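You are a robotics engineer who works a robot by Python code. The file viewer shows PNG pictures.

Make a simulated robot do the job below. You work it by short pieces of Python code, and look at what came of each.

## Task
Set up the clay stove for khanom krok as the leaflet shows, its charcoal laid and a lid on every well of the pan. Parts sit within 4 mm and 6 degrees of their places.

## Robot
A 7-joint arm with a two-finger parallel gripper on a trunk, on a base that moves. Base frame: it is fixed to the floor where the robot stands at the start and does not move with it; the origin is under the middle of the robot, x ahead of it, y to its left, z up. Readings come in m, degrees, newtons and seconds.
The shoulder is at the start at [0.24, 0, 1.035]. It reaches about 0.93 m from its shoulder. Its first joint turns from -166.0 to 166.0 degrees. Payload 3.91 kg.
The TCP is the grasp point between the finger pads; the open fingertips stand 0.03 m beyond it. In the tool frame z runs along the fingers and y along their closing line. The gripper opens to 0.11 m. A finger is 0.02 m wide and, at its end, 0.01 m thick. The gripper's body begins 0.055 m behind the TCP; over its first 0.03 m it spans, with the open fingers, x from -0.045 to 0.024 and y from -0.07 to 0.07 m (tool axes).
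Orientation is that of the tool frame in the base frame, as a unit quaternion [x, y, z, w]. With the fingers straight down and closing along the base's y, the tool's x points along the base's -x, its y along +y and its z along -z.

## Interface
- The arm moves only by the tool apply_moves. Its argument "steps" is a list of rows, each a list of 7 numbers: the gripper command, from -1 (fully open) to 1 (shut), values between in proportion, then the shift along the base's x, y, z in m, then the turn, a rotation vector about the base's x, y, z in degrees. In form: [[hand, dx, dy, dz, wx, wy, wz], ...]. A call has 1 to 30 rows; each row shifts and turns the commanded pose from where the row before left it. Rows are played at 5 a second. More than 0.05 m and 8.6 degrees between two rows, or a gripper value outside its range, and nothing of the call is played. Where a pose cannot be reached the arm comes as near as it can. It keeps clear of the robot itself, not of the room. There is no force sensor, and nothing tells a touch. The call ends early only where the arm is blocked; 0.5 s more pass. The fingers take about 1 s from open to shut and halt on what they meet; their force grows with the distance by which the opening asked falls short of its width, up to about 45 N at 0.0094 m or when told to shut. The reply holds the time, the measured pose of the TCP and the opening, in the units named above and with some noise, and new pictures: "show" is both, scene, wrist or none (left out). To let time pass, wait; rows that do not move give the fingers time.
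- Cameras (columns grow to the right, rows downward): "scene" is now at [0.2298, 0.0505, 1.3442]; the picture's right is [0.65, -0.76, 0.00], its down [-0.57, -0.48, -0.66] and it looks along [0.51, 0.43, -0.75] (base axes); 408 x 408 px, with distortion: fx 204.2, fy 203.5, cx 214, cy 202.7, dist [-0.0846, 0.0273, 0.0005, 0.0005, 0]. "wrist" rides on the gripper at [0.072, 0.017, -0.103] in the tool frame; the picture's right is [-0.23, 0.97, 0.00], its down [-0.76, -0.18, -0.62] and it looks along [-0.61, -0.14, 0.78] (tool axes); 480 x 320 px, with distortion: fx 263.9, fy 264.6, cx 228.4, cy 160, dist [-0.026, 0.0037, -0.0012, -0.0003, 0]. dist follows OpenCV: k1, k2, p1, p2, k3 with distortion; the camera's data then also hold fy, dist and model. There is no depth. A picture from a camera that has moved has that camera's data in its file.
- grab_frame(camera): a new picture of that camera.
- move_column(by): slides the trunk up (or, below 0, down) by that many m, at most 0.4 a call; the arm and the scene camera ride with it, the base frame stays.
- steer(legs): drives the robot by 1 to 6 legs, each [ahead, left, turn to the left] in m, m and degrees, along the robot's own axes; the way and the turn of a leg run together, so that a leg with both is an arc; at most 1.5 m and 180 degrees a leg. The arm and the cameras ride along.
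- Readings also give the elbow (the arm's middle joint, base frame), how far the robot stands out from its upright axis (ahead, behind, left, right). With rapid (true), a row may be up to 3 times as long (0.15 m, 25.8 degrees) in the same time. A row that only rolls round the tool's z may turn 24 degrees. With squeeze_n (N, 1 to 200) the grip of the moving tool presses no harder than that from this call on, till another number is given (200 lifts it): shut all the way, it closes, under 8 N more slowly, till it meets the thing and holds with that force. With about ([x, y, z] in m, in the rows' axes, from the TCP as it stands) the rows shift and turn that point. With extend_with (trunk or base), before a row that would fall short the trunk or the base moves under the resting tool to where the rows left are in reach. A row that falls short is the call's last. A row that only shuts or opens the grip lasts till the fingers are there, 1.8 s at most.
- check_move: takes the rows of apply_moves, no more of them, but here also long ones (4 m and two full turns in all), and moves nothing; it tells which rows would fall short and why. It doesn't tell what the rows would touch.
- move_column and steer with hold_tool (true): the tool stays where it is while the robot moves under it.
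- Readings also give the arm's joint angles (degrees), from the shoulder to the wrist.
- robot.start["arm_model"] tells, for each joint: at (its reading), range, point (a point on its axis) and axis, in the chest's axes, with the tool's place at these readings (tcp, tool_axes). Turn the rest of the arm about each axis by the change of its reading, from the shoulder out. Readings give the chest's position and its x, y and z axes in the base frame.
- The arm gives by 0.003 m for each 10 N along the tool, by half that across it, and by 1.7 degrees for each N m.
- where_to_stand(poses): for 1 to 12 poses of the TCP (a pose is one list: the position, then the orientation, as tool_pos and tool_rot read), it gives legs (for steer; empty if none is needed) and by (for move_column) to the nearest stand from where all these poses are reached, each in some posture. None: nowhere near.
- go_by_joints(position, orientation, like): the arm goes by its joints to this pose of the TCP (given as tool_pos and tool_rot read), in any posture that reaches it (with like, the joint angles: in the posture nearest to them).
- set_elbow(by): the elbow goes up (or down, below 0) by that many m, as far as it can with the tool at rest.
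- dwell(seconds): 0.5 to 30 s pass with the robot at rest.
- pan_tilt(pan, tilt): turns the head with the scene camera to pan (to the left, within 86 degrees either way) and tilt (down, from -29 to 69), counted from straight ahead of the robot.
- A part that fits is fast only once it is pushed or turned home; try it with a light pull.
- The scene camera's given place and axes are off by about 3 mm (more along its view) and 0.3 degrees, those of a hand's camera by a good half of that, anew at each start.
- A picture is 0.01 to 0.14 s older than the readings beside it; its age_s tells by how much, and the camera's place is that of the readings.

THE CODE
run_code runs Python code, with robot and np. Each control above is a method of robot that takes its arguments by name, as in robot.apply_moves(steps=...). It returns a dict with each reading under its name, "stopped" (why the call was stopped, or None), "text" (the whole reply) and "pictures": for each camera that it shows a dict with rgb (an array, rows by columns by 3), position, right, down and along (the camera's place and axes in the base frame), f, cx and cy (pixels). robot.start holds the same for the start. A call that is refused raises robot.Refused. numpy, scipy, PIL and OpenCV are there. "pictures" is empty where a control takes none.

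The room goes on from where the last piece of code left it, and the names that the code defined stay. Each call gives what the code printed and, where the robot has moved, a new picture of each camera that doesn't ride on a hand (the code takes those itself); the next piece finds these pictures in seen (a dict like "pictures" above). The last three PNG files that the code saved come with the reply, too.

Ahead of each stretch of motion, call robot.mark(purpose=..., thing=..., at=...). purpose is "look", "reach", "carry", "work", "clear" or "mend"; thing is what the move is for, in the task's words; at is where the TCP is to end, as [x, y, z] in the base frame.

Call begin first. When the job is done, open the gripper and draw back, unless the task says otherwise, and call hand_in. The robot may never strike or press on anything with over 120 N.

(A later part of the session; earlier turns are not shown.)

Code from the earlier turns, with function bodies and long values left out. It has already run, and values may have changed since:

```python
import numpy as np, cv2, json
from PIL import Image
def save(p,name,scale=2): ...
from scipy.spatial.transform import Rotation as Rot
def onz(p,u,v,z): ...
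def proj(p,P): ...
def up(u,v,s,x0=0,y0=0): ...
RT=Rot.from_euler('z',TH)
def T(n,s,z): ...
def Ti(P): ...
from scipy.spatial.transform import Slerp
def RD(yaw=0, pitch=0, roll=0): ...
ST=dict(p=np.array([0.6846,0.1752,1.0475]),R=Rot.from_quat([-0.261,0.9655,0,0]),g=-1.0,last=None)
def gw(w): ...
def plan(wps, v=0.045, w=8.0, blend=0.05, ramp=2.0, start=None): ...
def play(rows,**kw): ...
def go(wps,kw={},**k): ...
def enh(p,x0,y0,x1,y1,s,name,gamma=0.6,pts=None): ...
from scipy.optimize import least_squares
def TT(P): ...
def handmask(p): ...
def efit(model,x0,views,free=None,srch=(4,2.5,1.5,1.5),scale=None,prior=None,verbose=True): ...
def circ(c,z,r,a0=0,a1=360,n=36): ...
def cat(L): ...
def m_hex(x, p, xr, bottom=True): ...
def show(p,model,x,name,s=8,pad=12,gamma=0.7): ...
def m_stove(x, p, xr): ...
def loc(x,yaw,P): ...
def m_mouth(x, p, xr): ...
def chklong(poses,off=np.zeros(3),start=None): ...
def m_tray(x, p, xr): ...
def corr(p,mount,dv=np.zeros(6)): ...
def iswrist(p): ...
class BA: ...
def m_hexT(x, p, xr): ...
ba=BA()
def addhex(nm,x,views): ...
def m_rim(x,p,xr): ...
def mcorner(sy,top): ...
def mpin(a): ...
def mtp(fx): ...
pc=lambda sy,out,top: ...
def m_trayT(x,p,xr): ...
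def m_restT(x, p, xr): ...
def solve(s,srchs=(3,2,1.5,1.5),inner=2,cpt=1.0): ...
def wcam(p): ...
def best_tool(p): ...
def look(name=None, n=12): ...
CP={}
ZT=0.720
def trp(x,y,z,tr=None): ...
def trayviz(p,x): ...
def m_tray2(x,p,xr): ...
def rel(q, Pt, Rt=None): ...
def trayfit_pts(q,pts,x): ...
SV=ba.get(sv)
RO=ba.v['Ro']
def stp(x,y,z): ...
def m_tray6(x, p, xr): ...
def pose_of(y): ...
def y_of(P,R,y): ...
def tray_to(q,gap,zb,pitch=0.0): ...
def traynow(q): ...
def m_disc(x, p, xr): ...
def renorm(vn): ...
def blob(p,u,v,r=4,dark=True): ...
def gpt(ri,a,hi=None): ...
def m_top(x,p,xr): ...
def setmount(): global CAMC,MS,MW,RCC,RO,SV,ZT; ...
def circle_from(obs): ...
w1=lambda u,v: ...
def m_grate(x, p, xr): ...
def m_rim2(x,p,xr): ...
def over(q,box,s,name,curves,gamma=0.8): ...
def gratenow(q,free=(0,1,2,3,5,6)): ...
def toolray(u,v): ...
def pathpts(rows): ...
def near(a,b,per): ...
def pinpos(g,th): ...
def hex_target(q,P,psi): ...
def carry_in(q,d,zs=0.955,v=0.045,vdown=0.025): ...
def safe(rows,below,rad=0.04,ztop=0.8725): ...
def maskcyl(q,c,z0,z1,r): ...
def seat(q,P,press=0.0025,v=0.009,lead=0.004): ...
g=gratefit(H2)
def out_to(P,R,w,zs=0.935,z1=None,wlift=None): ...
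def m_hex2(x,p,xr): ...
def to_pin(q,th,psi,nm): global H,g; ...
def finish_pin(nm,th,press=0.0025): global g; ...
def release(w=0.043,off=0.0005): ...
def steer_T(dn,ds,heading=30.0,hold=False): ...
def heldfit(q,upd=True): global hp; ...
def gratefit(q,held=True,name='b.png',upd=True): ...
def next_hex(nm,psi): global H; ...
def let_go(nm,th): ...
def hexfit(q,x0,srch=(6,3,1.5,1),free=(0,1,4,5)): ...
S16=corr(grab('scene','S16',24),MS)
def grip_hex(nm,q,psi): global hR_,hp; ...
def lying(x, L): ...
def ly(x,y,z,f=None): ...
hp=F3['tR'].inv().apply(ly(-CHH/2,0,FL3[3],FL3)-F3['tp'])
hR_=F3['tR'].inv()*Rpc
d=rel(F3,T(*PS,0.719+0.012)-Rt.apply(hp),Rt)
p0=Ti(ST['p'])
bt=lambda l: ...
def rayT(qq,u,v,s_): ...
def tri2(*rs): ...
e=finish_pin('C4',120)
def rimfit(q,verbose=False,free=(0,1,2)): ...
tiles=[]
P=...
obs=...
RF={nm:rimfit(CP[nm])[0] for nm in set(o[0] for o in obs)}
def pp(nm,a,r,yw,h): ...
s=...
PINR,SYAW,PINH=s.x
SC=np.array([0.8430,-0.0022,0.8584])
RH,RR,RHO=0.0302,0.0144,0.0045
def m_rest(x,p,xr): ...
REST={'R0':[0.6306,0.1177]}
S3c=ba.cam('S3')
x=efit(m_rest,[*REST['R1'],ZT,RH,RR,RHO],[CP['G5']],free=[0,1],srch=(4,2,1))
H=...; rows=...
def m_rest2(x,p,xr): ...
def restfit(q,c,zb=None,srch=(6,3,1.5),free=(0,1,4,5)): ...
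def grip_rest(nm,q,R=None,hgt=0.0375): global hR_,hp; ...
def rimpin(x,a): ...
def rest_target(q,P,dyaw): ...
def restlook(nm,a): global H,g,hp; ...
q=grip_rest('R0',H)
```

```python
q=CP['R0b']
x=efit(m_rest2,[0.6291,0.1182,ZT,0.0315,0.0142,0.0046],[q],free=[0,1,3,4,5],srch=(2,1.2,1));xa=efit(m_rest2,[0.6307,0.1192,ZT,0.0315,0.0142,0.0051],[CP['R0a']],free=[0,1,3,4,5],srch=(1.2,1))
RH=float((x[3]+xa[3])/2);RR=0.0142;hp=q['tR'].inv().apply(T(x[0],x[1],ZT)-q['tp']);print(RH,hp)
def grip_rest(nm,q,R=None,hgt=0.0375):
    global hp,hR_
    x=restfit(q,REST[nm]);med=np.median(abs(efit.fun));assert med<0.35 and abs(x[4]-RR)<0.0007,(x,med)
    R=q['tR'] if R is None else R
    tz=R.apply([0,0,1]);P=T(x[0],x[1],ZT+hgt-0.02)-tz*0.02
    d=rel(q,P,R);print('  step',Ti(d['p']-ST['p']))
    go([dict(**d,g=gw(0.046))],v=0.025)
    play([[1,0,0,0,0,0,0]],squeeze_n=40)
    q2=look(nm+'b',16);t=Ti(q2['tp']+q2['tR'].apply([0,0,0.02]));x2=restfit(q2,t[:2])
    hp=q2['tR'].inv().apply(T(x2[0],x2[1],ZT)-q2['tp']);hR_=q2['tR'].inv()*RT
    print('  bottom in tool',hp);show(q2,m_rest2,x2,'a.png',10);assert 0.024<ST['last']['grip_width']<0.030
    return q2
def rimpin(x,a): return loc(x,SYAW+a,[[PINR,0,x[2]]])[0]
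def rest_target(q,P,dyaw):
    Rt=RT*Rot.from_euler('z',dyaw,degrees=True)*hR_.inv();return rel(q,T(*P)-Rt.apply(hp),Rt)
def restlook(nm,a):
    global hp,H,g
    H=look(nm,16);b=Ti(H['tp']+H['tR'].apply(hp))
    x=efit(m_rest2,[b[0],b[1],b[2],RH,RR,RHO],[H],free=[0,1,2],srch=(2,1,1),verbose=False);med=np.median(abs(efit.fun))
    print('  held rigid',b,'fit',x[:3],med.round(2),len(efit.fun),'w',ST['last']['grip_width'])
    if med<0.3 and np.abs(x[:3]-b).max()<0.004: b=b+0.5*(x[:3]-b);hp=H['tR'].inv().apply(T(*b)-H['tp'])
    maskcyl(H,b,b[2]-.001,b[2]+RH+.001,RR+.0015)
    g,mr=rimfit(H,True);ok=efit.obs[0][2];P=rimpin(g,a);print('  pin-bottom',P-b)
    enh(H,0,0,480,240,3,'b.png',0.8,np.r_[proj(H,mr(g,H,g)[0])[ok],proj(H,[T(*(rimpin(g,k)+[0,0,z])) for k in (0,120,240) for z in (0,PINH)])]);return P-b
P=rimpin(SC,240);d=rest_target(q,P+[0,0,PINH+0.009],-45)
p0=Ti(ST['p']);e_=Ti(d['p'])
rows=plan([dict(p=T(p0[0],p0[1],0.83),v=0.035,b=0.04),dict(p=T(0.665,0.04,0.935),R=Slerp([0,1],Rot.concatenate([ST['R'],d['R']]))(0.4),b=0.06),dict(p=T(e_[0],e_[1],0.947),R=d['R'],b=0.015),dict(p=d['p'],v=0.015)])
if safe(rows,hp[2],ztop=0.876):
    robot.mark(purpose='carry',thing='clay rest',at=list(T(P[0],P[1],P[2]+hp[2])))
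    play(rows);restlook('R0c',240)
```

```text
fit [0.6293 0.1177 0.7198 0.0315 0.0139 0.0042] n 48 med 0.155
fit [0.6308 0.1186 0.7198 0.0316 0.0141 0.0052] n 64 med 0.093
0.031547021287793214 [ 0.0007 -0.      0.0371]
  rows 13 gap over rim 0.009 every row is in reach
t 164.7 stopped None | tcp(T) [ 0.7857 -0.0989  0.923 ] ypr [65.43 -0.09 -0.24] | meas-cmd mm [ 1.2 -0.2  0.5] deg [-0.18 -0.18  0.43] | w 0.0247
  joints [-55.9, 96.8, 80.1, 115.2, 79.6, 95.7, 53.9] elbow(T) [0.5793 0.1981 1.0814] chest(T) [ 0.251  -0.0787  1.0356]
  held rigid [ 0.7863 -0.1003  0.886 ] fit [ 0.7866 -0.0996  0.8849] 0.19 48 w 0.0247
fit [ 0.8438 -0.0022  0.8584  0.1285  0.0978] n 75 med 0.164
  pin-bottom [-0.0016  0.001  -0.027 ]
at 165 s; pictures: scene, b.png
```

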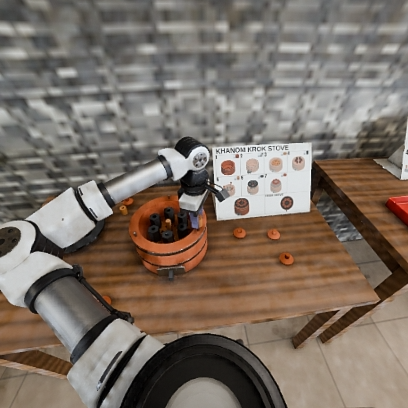

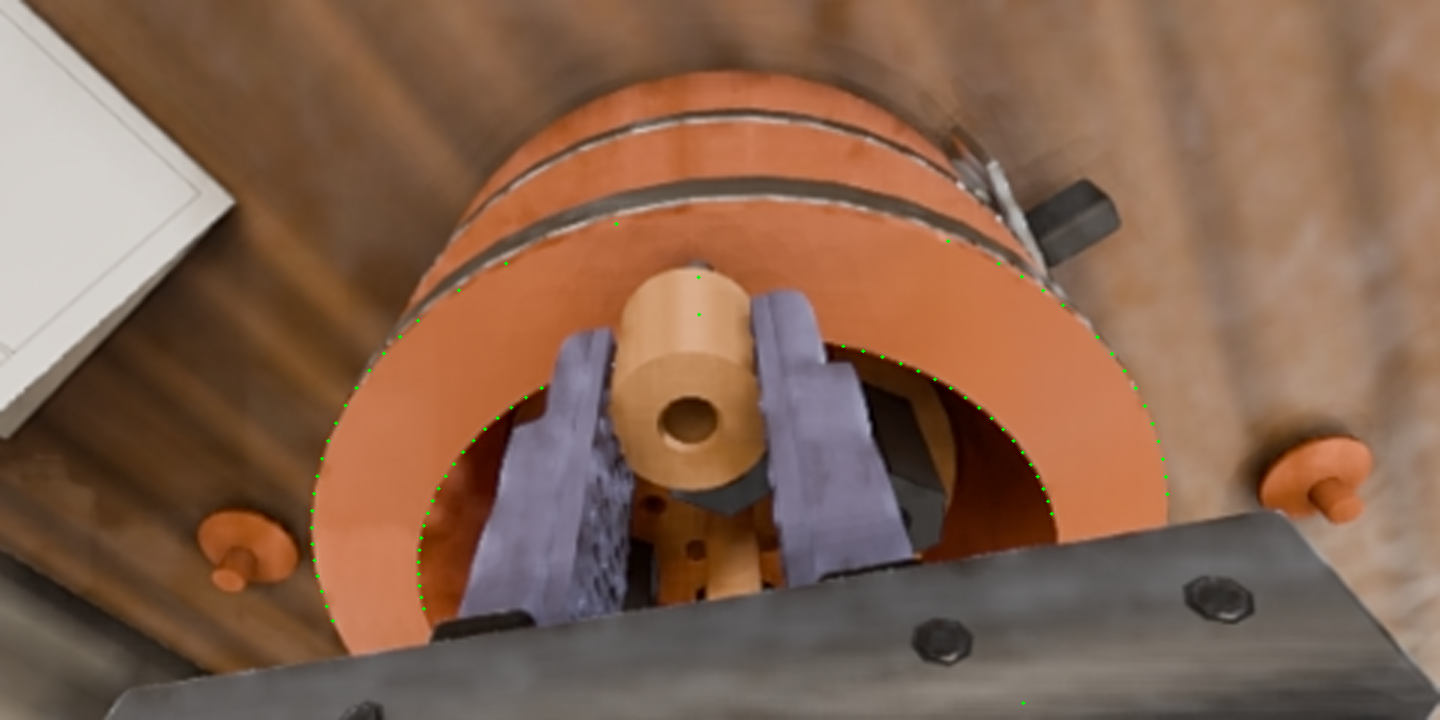

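```python
seat(H,rimpin(g,240),press=0.003,v=0.007)
e=restlook('R0d',240)
```

```text
offset [-0.0016  0.001  -0.027 ]
7 rows
t 166.3 stopped None | tcp(T) [ 0.7849 -0.0974  0.8971] ypr [65.43 -0.02 -0.49] | meas-cmd mm [2.  0.3 4.6] deg [-0.22 -0.43  0.43] | w 0.0247
  joints [-56.6, 95.0, 82.9, 116.7, 82.5, 93.7, 53.6] elbow(T) [0.5788 0.2008 1.0718] chest(T) [ 0.2506 -0.0787  1.0358]
  held rigid [ 0.7844 -0.0983  0.8593] fit [ 0.7846 -0.0978  0.8588] 0.26 46 w 0.0247
fit [ 0.8443 -0.0016  0.858   0.1285  0.0978] n 58 med 0.204
  pin-bottom [ 0.0009 -0.0002 -0.001 ]
at 166 s; pictures: scene, b.png
```

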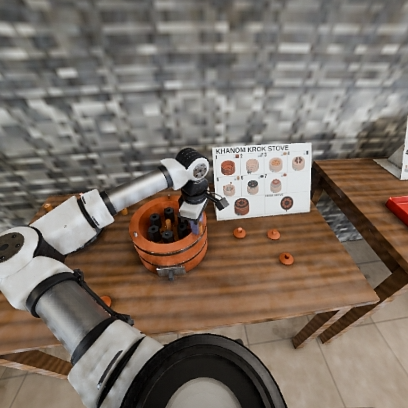

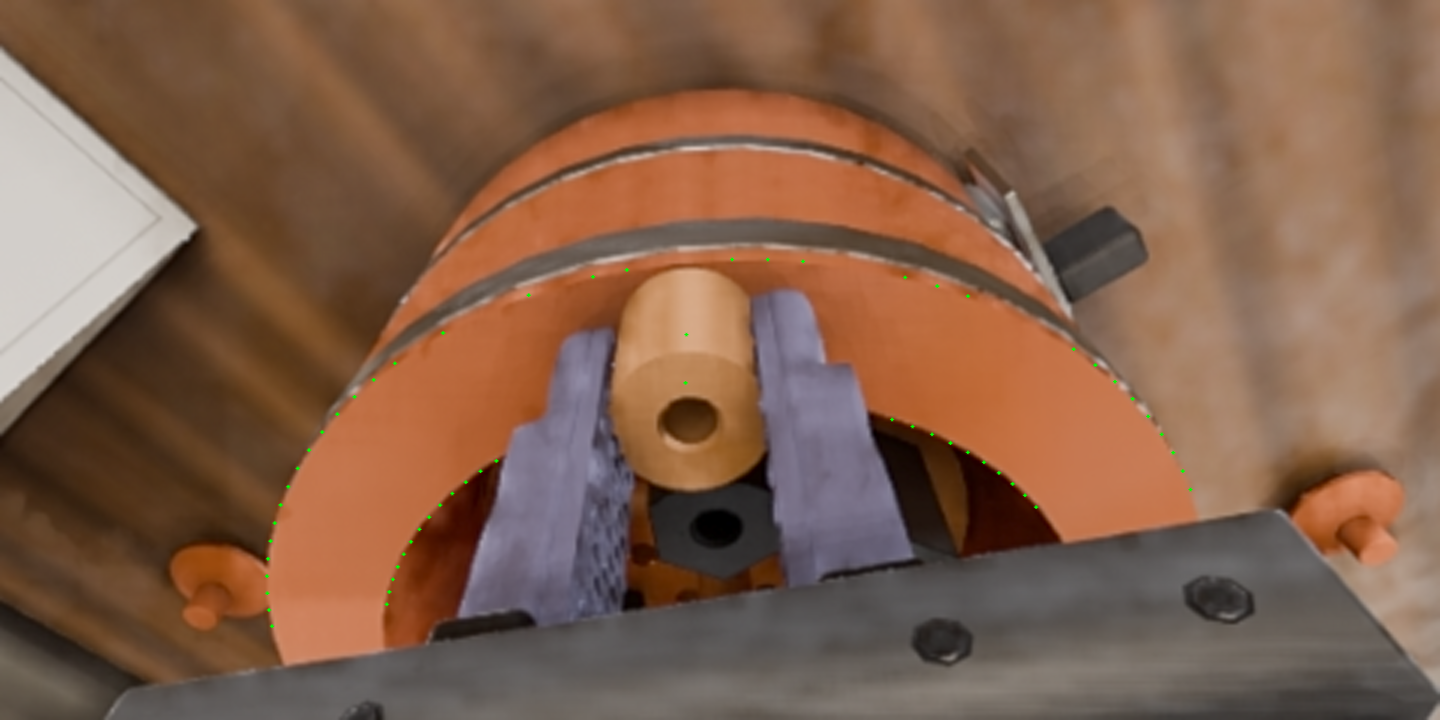

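```python
robot.mark(purpose='work',thing='clay rest, light pull',at=list(ST['p']+[0,0,0.007]))
go([dict(p=ST['p']+T(0.0005,0,0.0075))],v=0.005)
e=restlook('R0e',240)
```

```text
4 rows
t 167.2 stopped None | tcp(T) [ 0.7837 -0.0986  0.898 ] ypr [65.43 -0.09 -0.24] | meas-cmd mm [ 0.3 -1.  -2. ] deg [-0.18 -0.18  0.43] | w 0.0247
  joints [-56.6, 95.2, 82.7, 116.7, 82.2, 93.8, 53.5] elbow(T) [0.5793 0.1998 1.0719] chest(T) [ 0.2511 -0.0788  1.0354]
  held rigid [ 0.7844 -0.0986  0.8603] fit [ 0.7845 -0.0985  0.8602] 0.29 48 w 0.0247
fit [ 0.8444 -0.002   0.8579  0.1285  0.0978] n 62 med 0.196
  pin-bottom [ 0.001  -0.0001 -0.0023]
at 167 s; pictures: scene, b.png
```

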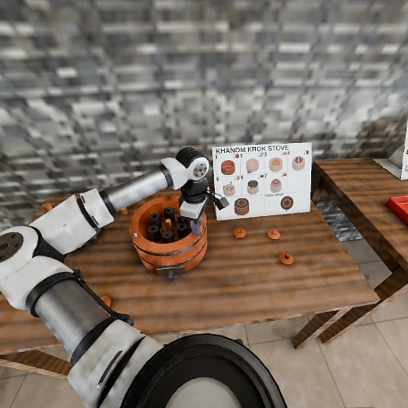

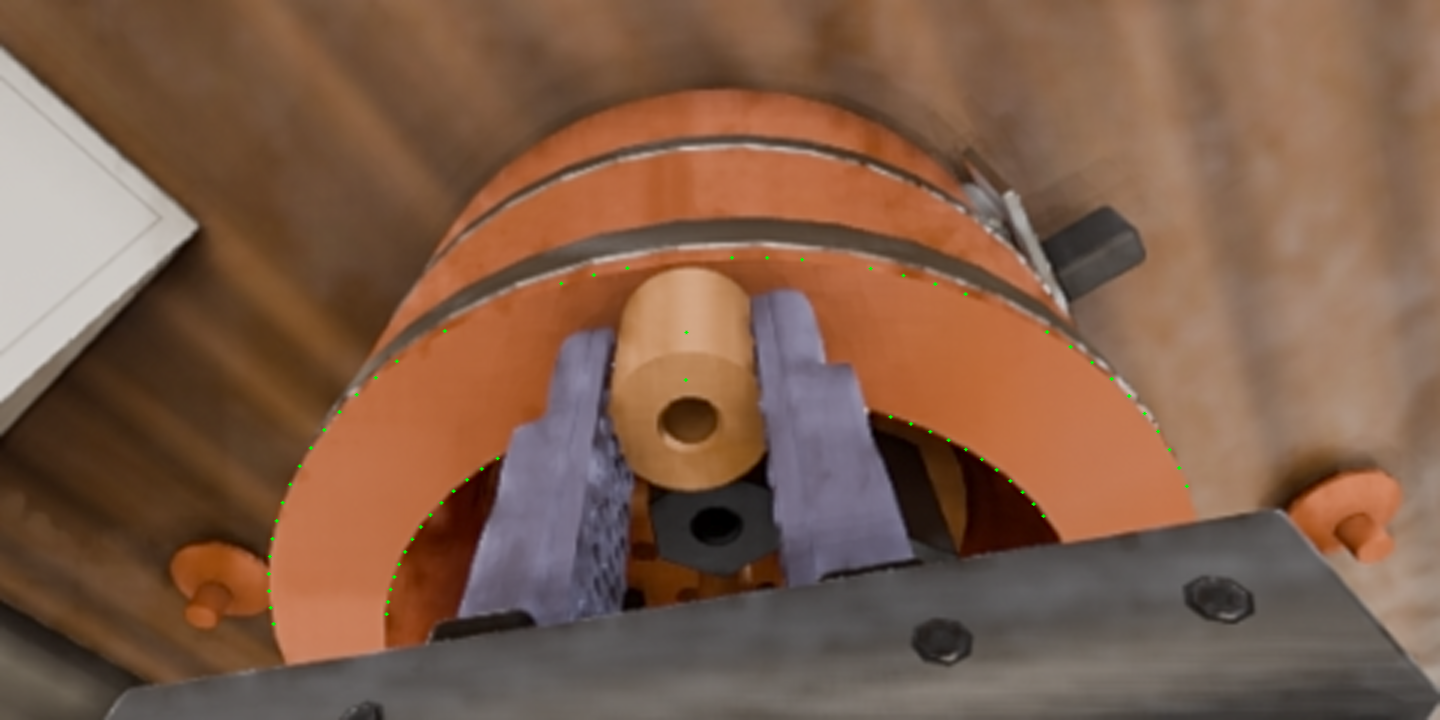

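```python
go([dict(p=ST['p']+T(0,0,0.0025))],v=0.004)
e=restlook('R0f',240)
```

```text
2 rows
t 167.8 stopped None | tcp(T) [ 0.7831 -0.098   0.9004] ypr [65.43 -0.09 -0.24] | meas-cmd mm [-0.2 -0.3 -2.1] deg [-0.18 -0.18  0.43] | w 0.0247
  joints [-56.6, 95.4, 82.4, 116.7, 81.9, 94.0, 53.5] elbow(T) [0.577  0.2009 1.0727] chest(T) [ 0.2511 -0.0788  1.0355]
  held rigid [ 0.7833 -0.0984  0.8626] fit [ 0.7833 -0.0984  0.8625] 0.23 47 w 0.0247
fit [ 0.8433 -0.0018  0.8577  0.1285  0.0978] n 65 med 0.236
  pin-bottom [ 0.001  -0.0001 -0.0048]
at 168 s; pictures: scene, b.png
```

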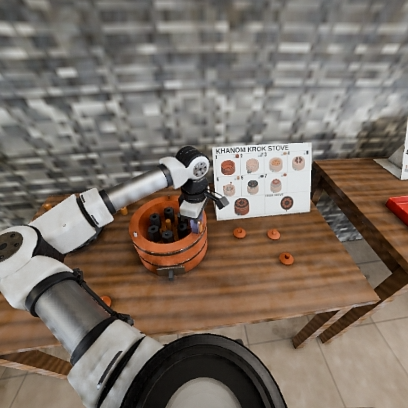

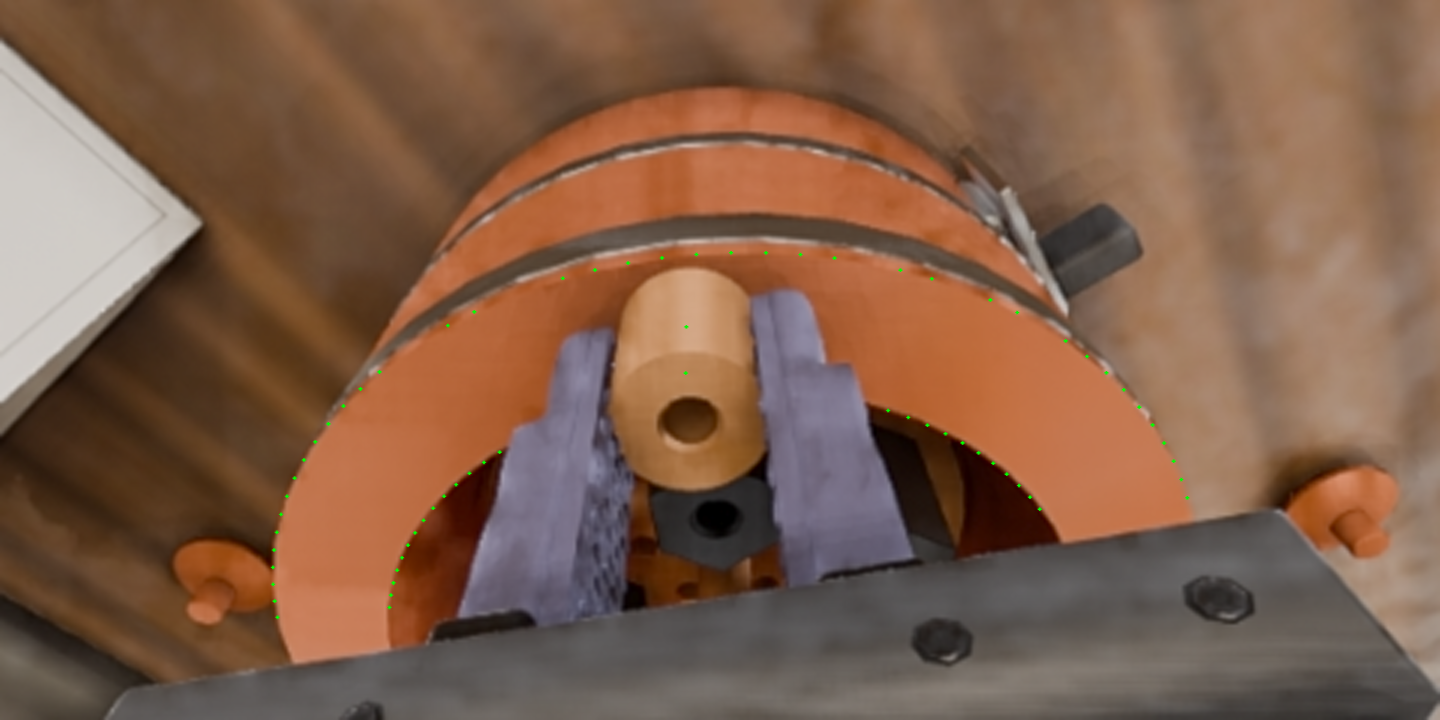

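```python
robot.mark(purpose='work',thing='clay rest, pressed home',at=list(ST['p']-[0,0,0.006]))
p0=Ti(ST['p']);print(p0)
go([dict(p=T(p0[0]+0.0005,p0[1],0.8875))],v=0.005)
e=restlook('R0g',240)
```

```text
[ 0.7834 -0.0977  0.9025]
6 rows
t 169.2 stopped None | tcp(T) [ 0.7832 -0.0971  0.8975] ypr [65.43 -0.09 -0.24] | meas-cmd mm [-0.7  0.6 10. ] deg [-0.18 -0.18  0.43] | w 0.0247
  joints [-56.4, 95.0, 83.0, 116.4, 82.4, 93.7, 53.8] elbow(T) [0.58   0.1982 1.071 ] chest(T) [ 0.2493 -0.0786  1.0362]
  held rigid [ 0.7838 -0.0977  0.8596] fit [ 0.7839 -0.0976  0.8594] 0.27 47 w 0.0247
fit [ 0.8436 -0.0014  0.8585  0.1285  0.0978] n 64 med 0.243
  pin-bottom [ 0.0007 -0.0004 -0.001 ]
at 169 s; pictures: scene, b.png
```

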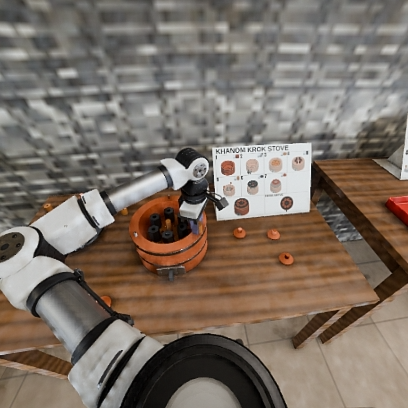

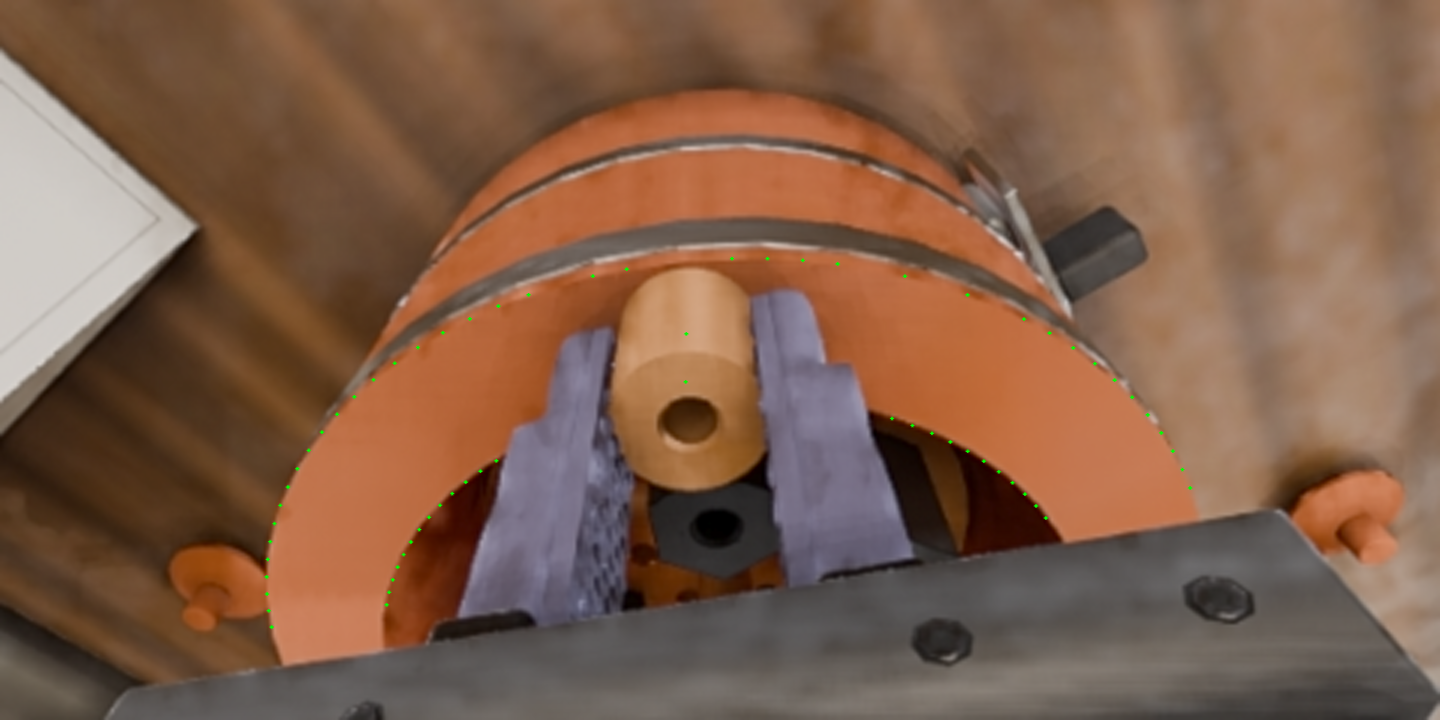

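```python
robot.mark(purpose='work',thing='clay rest, light pull',at=list(ST['p']+[0,0,0.014]))
go([dict(p=T(p0[0]+0.0005,p0[1],0.9020))],v=0.007)
e=restlook('R0h',240)
```

```text
5 rows
t 170.5 stopped None | tcp(T) [ 0.7842 -0.098   0.901 ] ypr [65.43 -0.09 -0.24] | meas-cmd mm [ 0.3 -0.3 -1. ] deg [-0.18 -0.18  0.43] | w 0.0247
  joints [-56.6, 95.4, 82.4, 116.6, 81.8, 94.0, 53.6] elbow(T) [0.5778 0.199  1.0744] chest(T) [ 0.2499 -0.079   1.0363]
  held rigid [ 0.784  -0.0988  0.8632] fit [ 0.7839 -0.0989  0.8633] 0.22 46 w 0.0247
fit [ 0.8438 -0.0026  0.8581  0.1285  0.0978] n 60 med 0.216
  pin-bottom [ 0.0009 -0.0005 -0.0051]
at 170 s; pictures: scene, b.png
```

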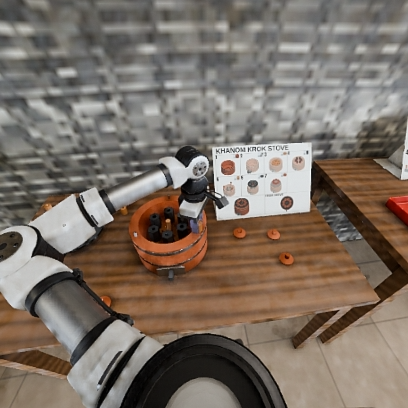

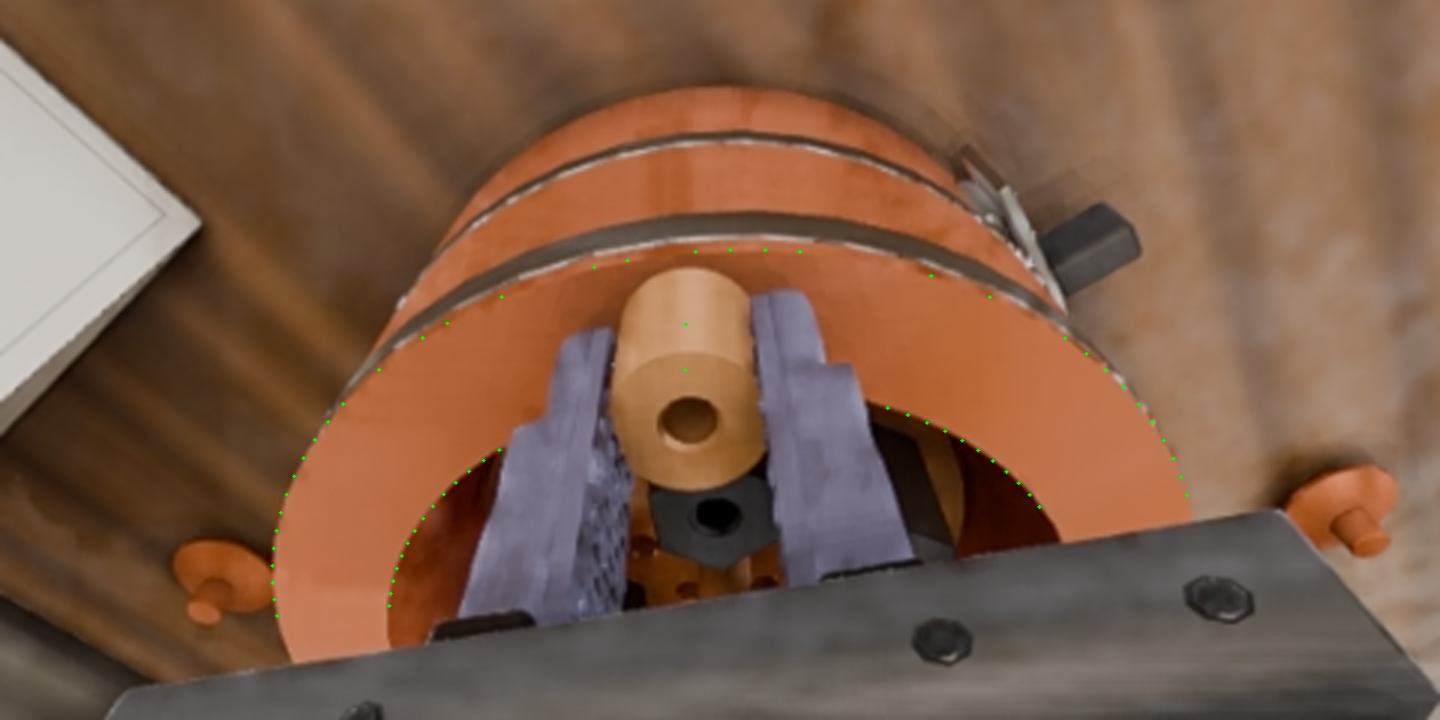

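```python
robot.mark(purpose='carry',thing='clay rest',at=list(ST['p']-[0,0,0.005]))
go([dict(p=T(p0[0]+0.0005,p0[1],0.8950))],v=0.005)
robot.mark(purpose='clear',thing='clay rest',at=list(ST['p']+[0,0,0.07]))
release(0.05)
q=look('R0i');enh(q,120,20,340,200,5,'c.png',0.8)
p0=Ti(ST['p'])
go([dict(p=T(p0[0],p0[1],0.945),v=0.03,b=0.02),dict(p=T(p0[0]+0.06,p0[1]-0.0,0.97),R=RD(35),g=gw(0.08))])
q=look('top2',16);save(q,'b.png',3)
robot.mark(purpose='reach',thing='clay rest',at=list(T(*REST['R1'],0.757)))
b0=bt(ST['last'])
steer_T(0.188-b0[0],0.33-b0[1])
H=look('top3',16);save(H,'a.png',3)
```

```text
3 rows
t 171.1 stopped None | tcp(T) [ 0.7833 -0.0976  0.8971] ypr [65.43 -0.09 -0.24] | meas-cmd mm [-0.5  0.   2.1] deg [-0.18 -0.18  0.43] | w 0.0247
  joints [-56.6, 95.1, 82.9, 116.7, 82.3, 93.7, 53.6] elbow(T) [0.5791 0.1992 1.0741] chest(T) [ 0.2496 -0.0789  1.0365]
t 172.0 stopped None | tcp(T) [ 0.7843 -0.0981  0.8955] ypr [65.43 -0.17 -0.15] | meas-cmd mm [ 0.5 -0.4 -0.6] deg [-0.22 -0.07  0.43] | w 0.0501
  joints [-56.6, 95.1, 83.1, 116.6, 82.3, 93.7, 53.8] elbow(T) [0.5785 0.2016 1.0714] chest(T) [ 0.2495 -0.0788  1.0364]
8 rows
t 174.6 stopped None | tcp(T) [ 0.8432 -0.0989  0.9715] ypr [35.25 -0.16 -0.03] | meas-cmd mm [-0.6 -1.2  1.5] deg [-0.12  0.11  0.25] | w 0.08
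  joints [-49.7, 100.7, 78.4, 100.9, 77.0, 99.2, 91.1] elbow(T) [0.6059 0.1643 1.1099] chest(T) [ 0.2493 -0.0793  1.0361]
t 178.4 stopped None | tcp(T) [0.9242 0.3249 0.9708] ypr [35.92 -0.1   0.06] | meas-cmd mm [-0.6 -1.2  1.5] deg [-0.12  0.11  0.25] | w 0.08
  joints [-49.7, 100.7, 78.4, 100.9, 77.0, 99.2, 91.1] elbow(T) [0.6803 0.5865 1.111 ] chest(T) [0.3313 0.3371 1.0372]
  base(T) [0.1889 0.3384 0.    ] 30.5
at 178 s; pictures: scene, c.png, b.png, a.png
```

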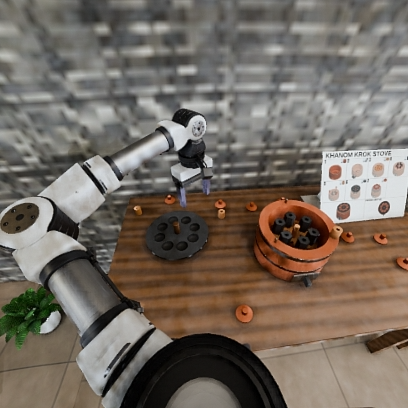

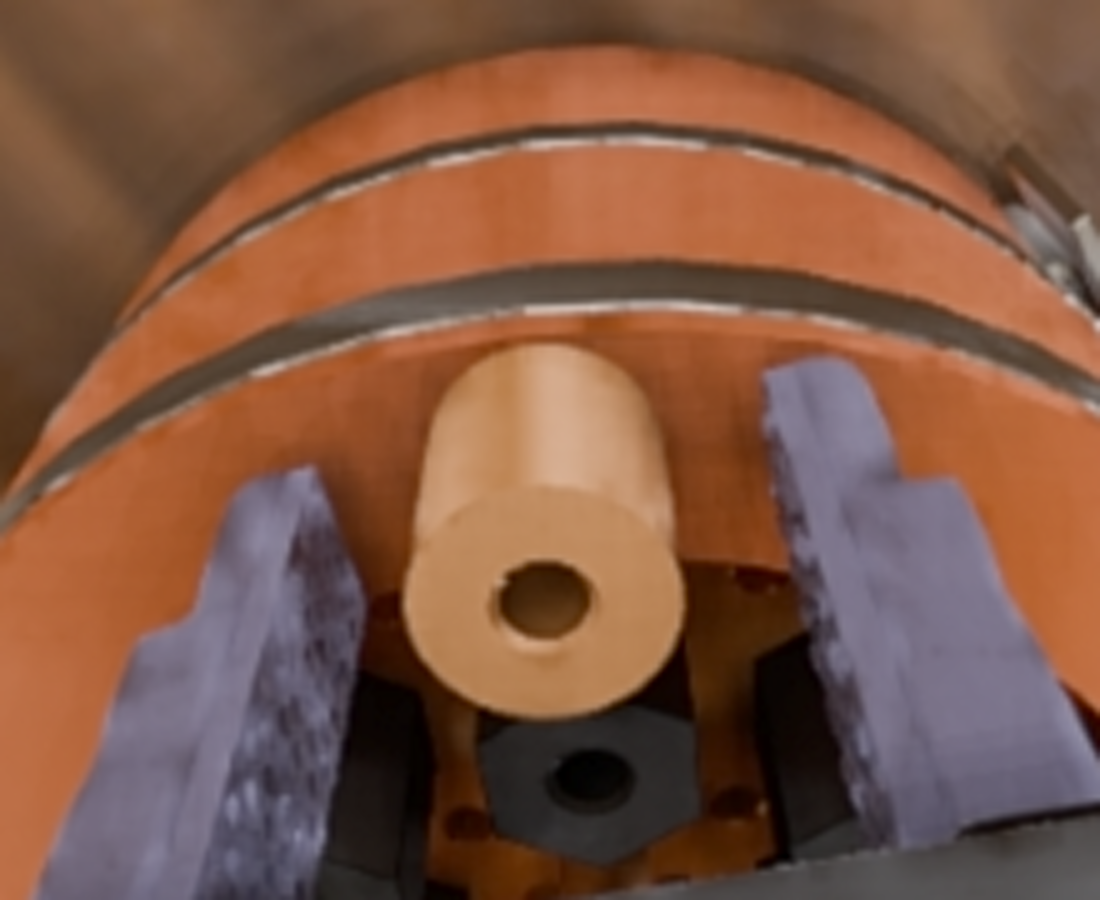

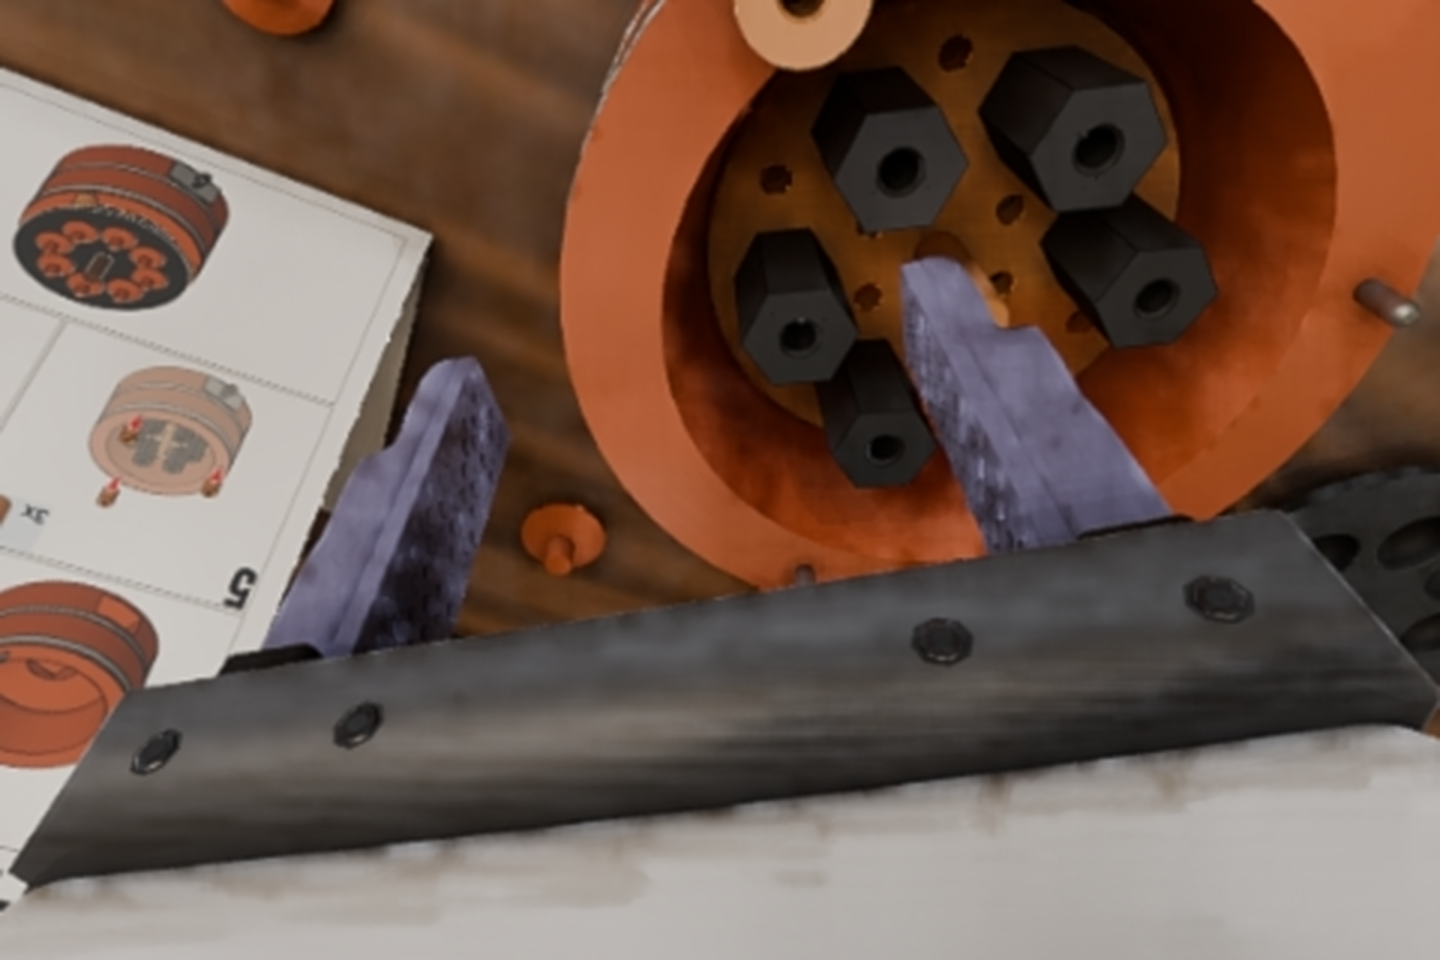

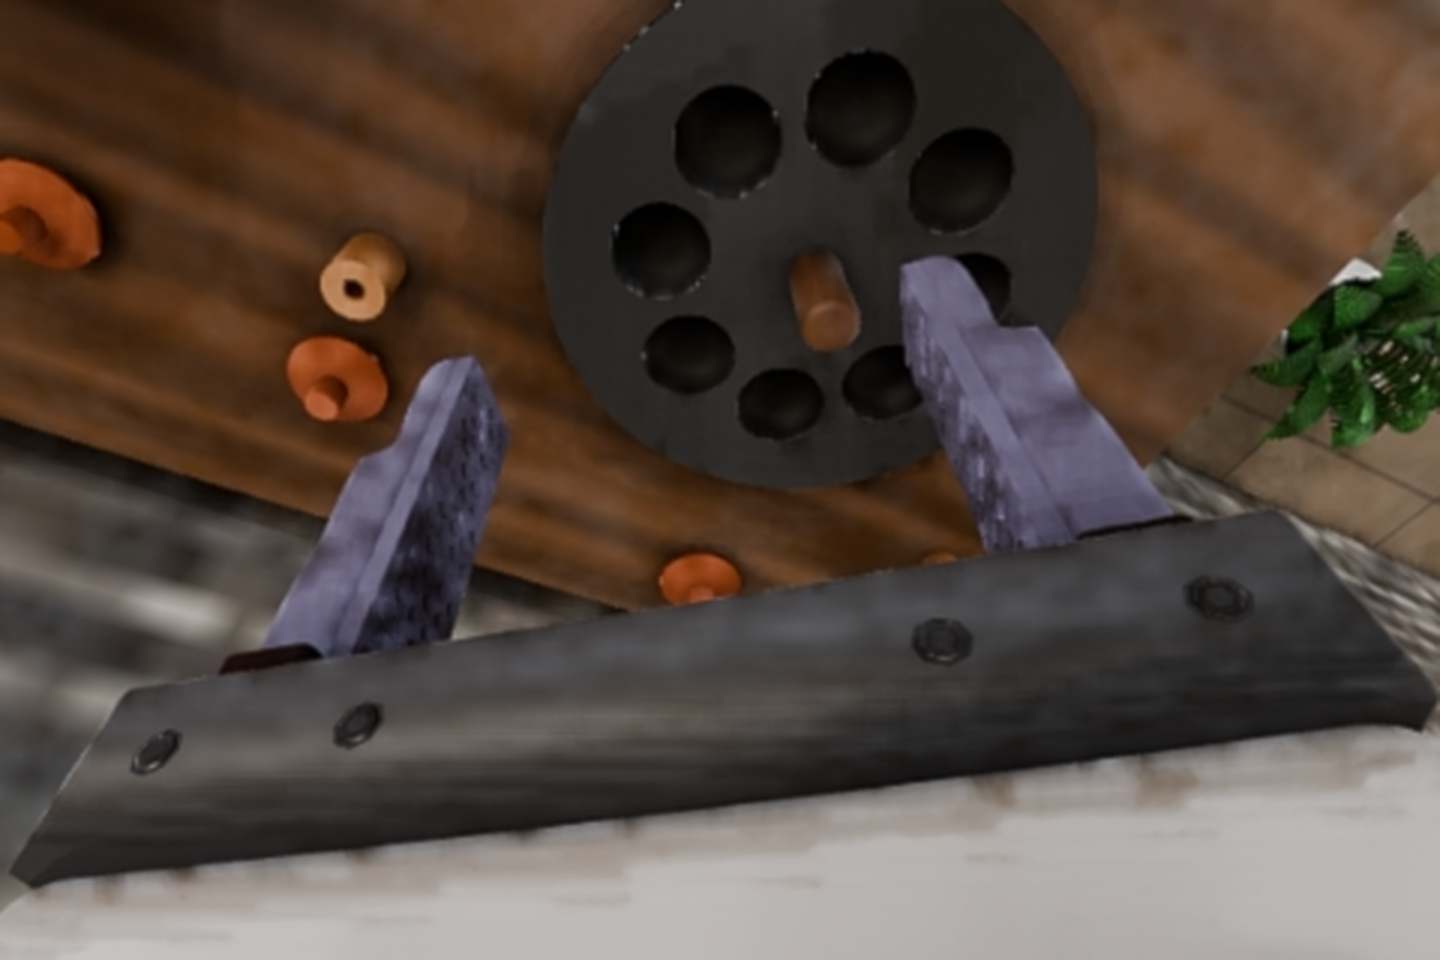

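```python
x=restfit(H,REST['R1']);REST['R1']=list(x[:2])
d=rel(H,T(x[0],x[1],0.805),RD(25))
rows=plan([dict(p=d['p']+T(-0.02,0.015,0.06),R=d['R'],g=gw(0.06),b=0.05),dict(p=d['p'],g=gw(0.055),v=0.035)])
c=robot.check_move(steps=rows);print(c['text'])
if 'every row' in c['text']:
    play(rows);H=look('R1a',16);save(H,'c.png',2)
    q=grip_rest('R1',H,RD(25))
    P=rimpin(SC,0);d=rest_target(q,P+[0,0,PINH+0.009],-15)
    p0=Ti(ST['p']);e_=Ti(d['p'])
    rows=plan([dict(p=T(p0[0],p0[1],0.84),v=0.035,b=0.04),dict(p=T(1.02,0.15,0.947),R=Slerp([0,1],Rot.concatenate([ST['R'],d['R']]))(0.5),b=0.05),dict(p=T(e_[0],e_[1],0.95),R=d['R'],b=0.015),dict(p=d['p'],v=0.015)])
    if safe(rows,hp[2],ztop=0.876):
        robot.mark(purpose='carry',thing='clay rest',at=list(T(P[0],P[1],P[2]+hp[2])))
        play(rows);restlook('R1c',0)
```

```text
fit [1.0502 0.2174 0.7198 0.0315 0.0141 0.0038] n 67 med 0.172
every row is in reach
t 180.5 stopped None | tcp(T) [1.0499 0.2171 0.8049] ypr [24.77 -0.1   0.05] | meas-cmd mm [-0.9 -1.7  1.4] deg [-0.09  0.24  0.05] | w 0.0546
  joints [-23.3, 88.9, 92.6, 69.6, 90.0, 87.1, 109.4] elbow(T) [0.7759 0.451  1.0282] chest(T) [0.3315 0.3374 1.0371]
fit [1.0511 0.217  0.7198 0.0315 0.0141 0.0052] n 64 med 0.082
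  step [ 0.0008 -0.0006 -0.0483]
4 rows
t 182.2 stopped None | tcp(T) [1.0517 0.2175 0.7562] ypr [25.18  0.1  -0.05] | meas-cmd mm [ 0.  -0.8  1. ] deg [-0.16  0.08  0.24] | w 0.0464
  joints [-22.5, 85.3, 95.2, 67.8, 92.4, 83.3, 109.7] elbow(T) [0.7752 0.4445 1.0036] chest(T) [0.3315 0.3374 1.0371]
t 183.4 stopped None | tcp(T) [1.0517 0.2175 0.756 ] ypr [25.18  0.1  -0.05] | meas-cmd mm [-0.  -0.8  0.8] deg [-0.16  0.08  0.24] | w 0.0256
  joints [-22.5, 85.3, 95.2, 67.8, 92.4, 83.3, 109.8] elbow(T) [0.7752 0.4445 1.0036] chest(T) [0.3315 0.3374 1.0371]
fit [1.0506 0.2167 0.7198 0.0315 0.014  0.0039] n 53 med 0.105
  bottom in tool [ 0.0013 -0.      0.0362]
  rows 13 gap over rim 0.009 every row is in reach
t 186.3 stopped None | tcp(T) [ 0.9596 -0.0053  0.9218] ypr [10.49 -0.08 -0.22] | meas-cmd mm [ 2.2 -1.6  0.6] deg [-0.33  0.27  0.56] | w 0.0256
  joints [-1.0, 98.5, 87.8, 68.2, 82.8, 94.9, 102.4] elbow(T) [0.7866 0.313  1.0911] chest(T) [0.3315 0.3374 1.0371]
  held rigid [ 0.9575 -0.0054  0.8866] fit [ 0.9583 -0.0054  0.8847] 0.28 54 w 0.0256
fit [ 0.8443 -0.0023  0.8578  0.1285  0.0978] n 63 med 0.163
  pin-bottom [-0.0004  0.0004 -0.0279]
at 186 s; pictures: scene, c.png, a.png, b.png
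```

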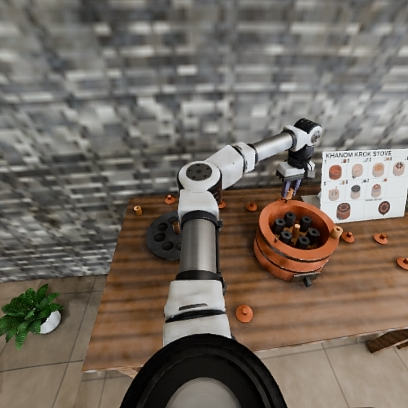

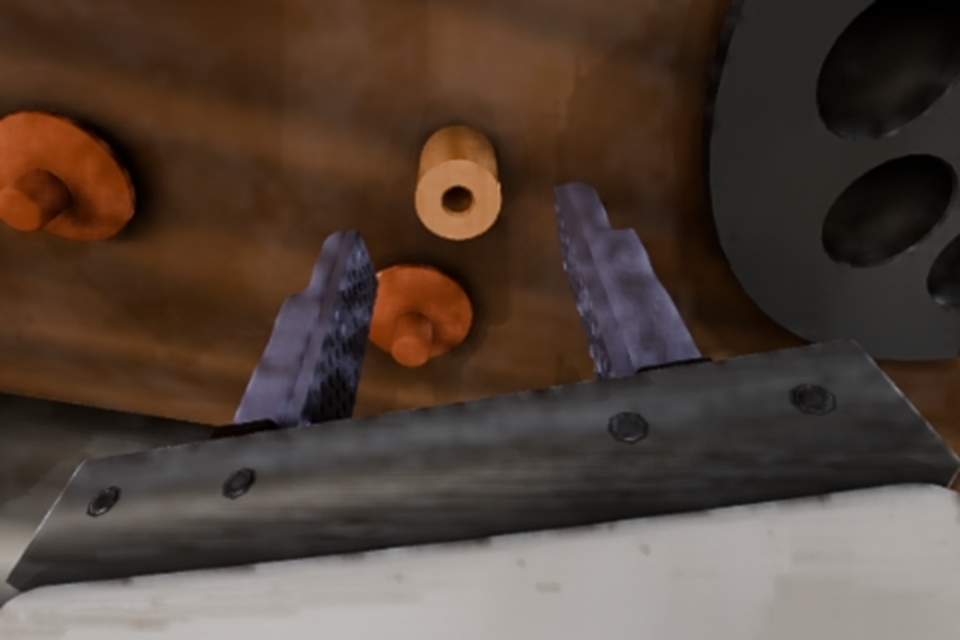

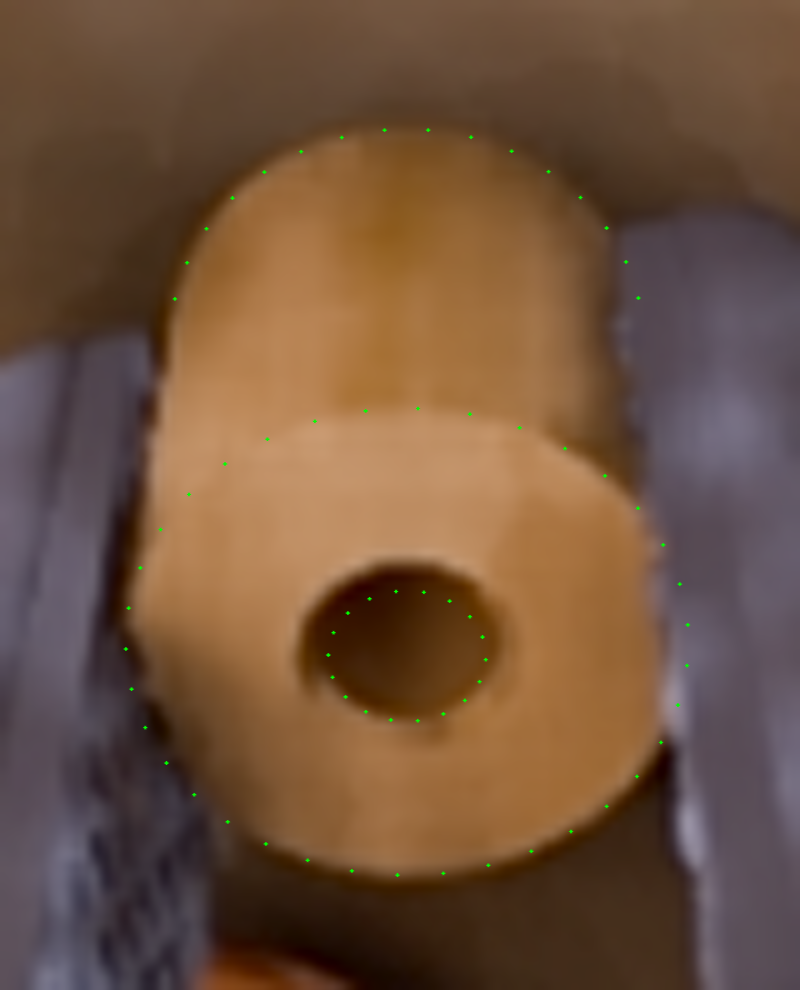

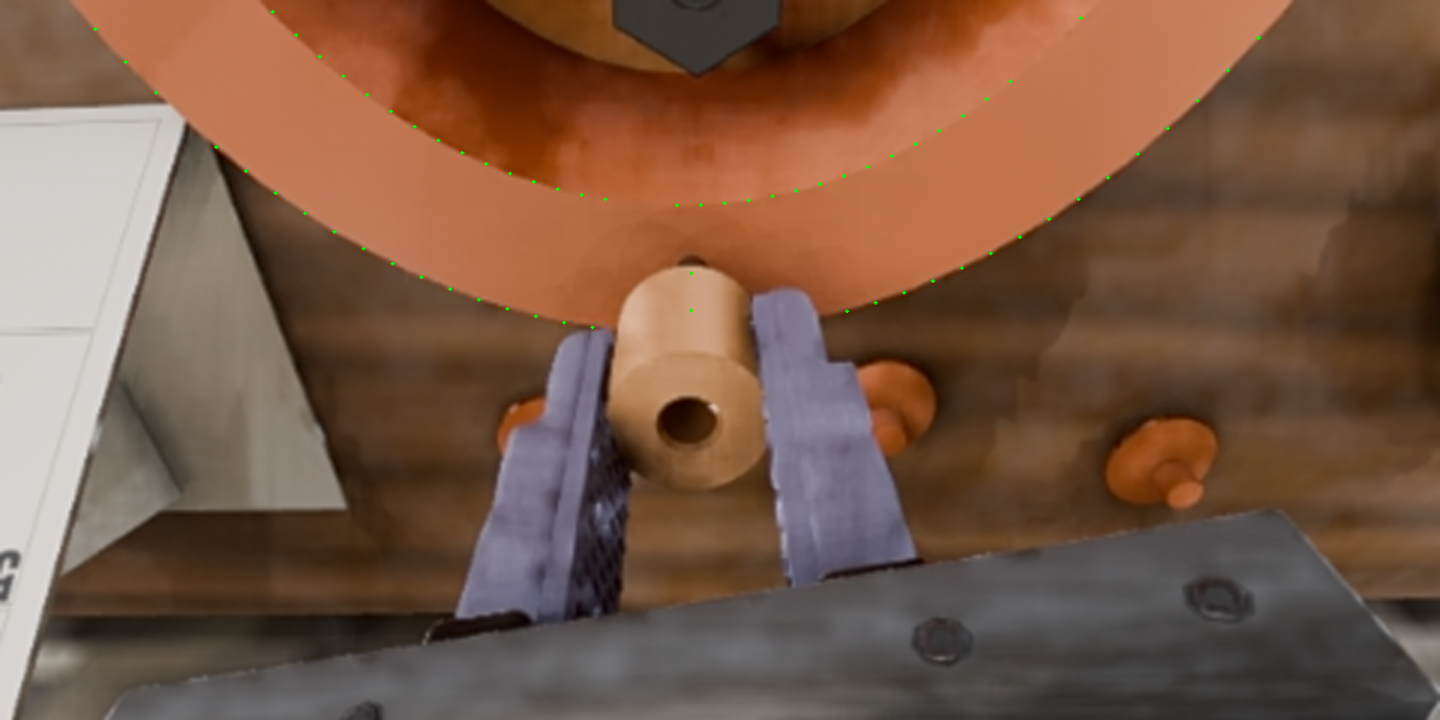

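```python
import inspect
P=rimpin(g,0);robot.mark(purpose='carry',thing='clay rest',at=[float(v) for v in ST['p']+np.array([0,0,-0.03])])
seat(H,P,press=0.003,v=0.007)
e=restlook('R1d',0)
```

```text
offset [-0.0004  0.0004 -0.0279]
7 rows
t 187.9 stopped None | tcp(T) [ 0.9558 -0.0043  0.8974] ypr [10.35  0.06 -0.51] | meas-cmd mm [-1.2 -1.   7.1] deg [-0.59  0.08  0.41] | w 0.0255
  joints [-1.7, 96.3, 88.4, 70.1, 84.5, 93.2, 101.4] elbow(T) [0.7896 0.3178 1.0743] chest(T) [0.3309 0.3373 1.0345]
  held rigid [ 0.9549 -0.0053  0.8592] fit [ 0.9556 -0.0051  0.8583] 0.2 46 w 0.0255
fit [ 0.8435 -0.0027  0.8577  0.1285  0.0978] n 66 med 0.219
  pin-bottom [ 0.0014 -0.0002 -0.001 ]
at 188 s; pictures: scene, b.png
```

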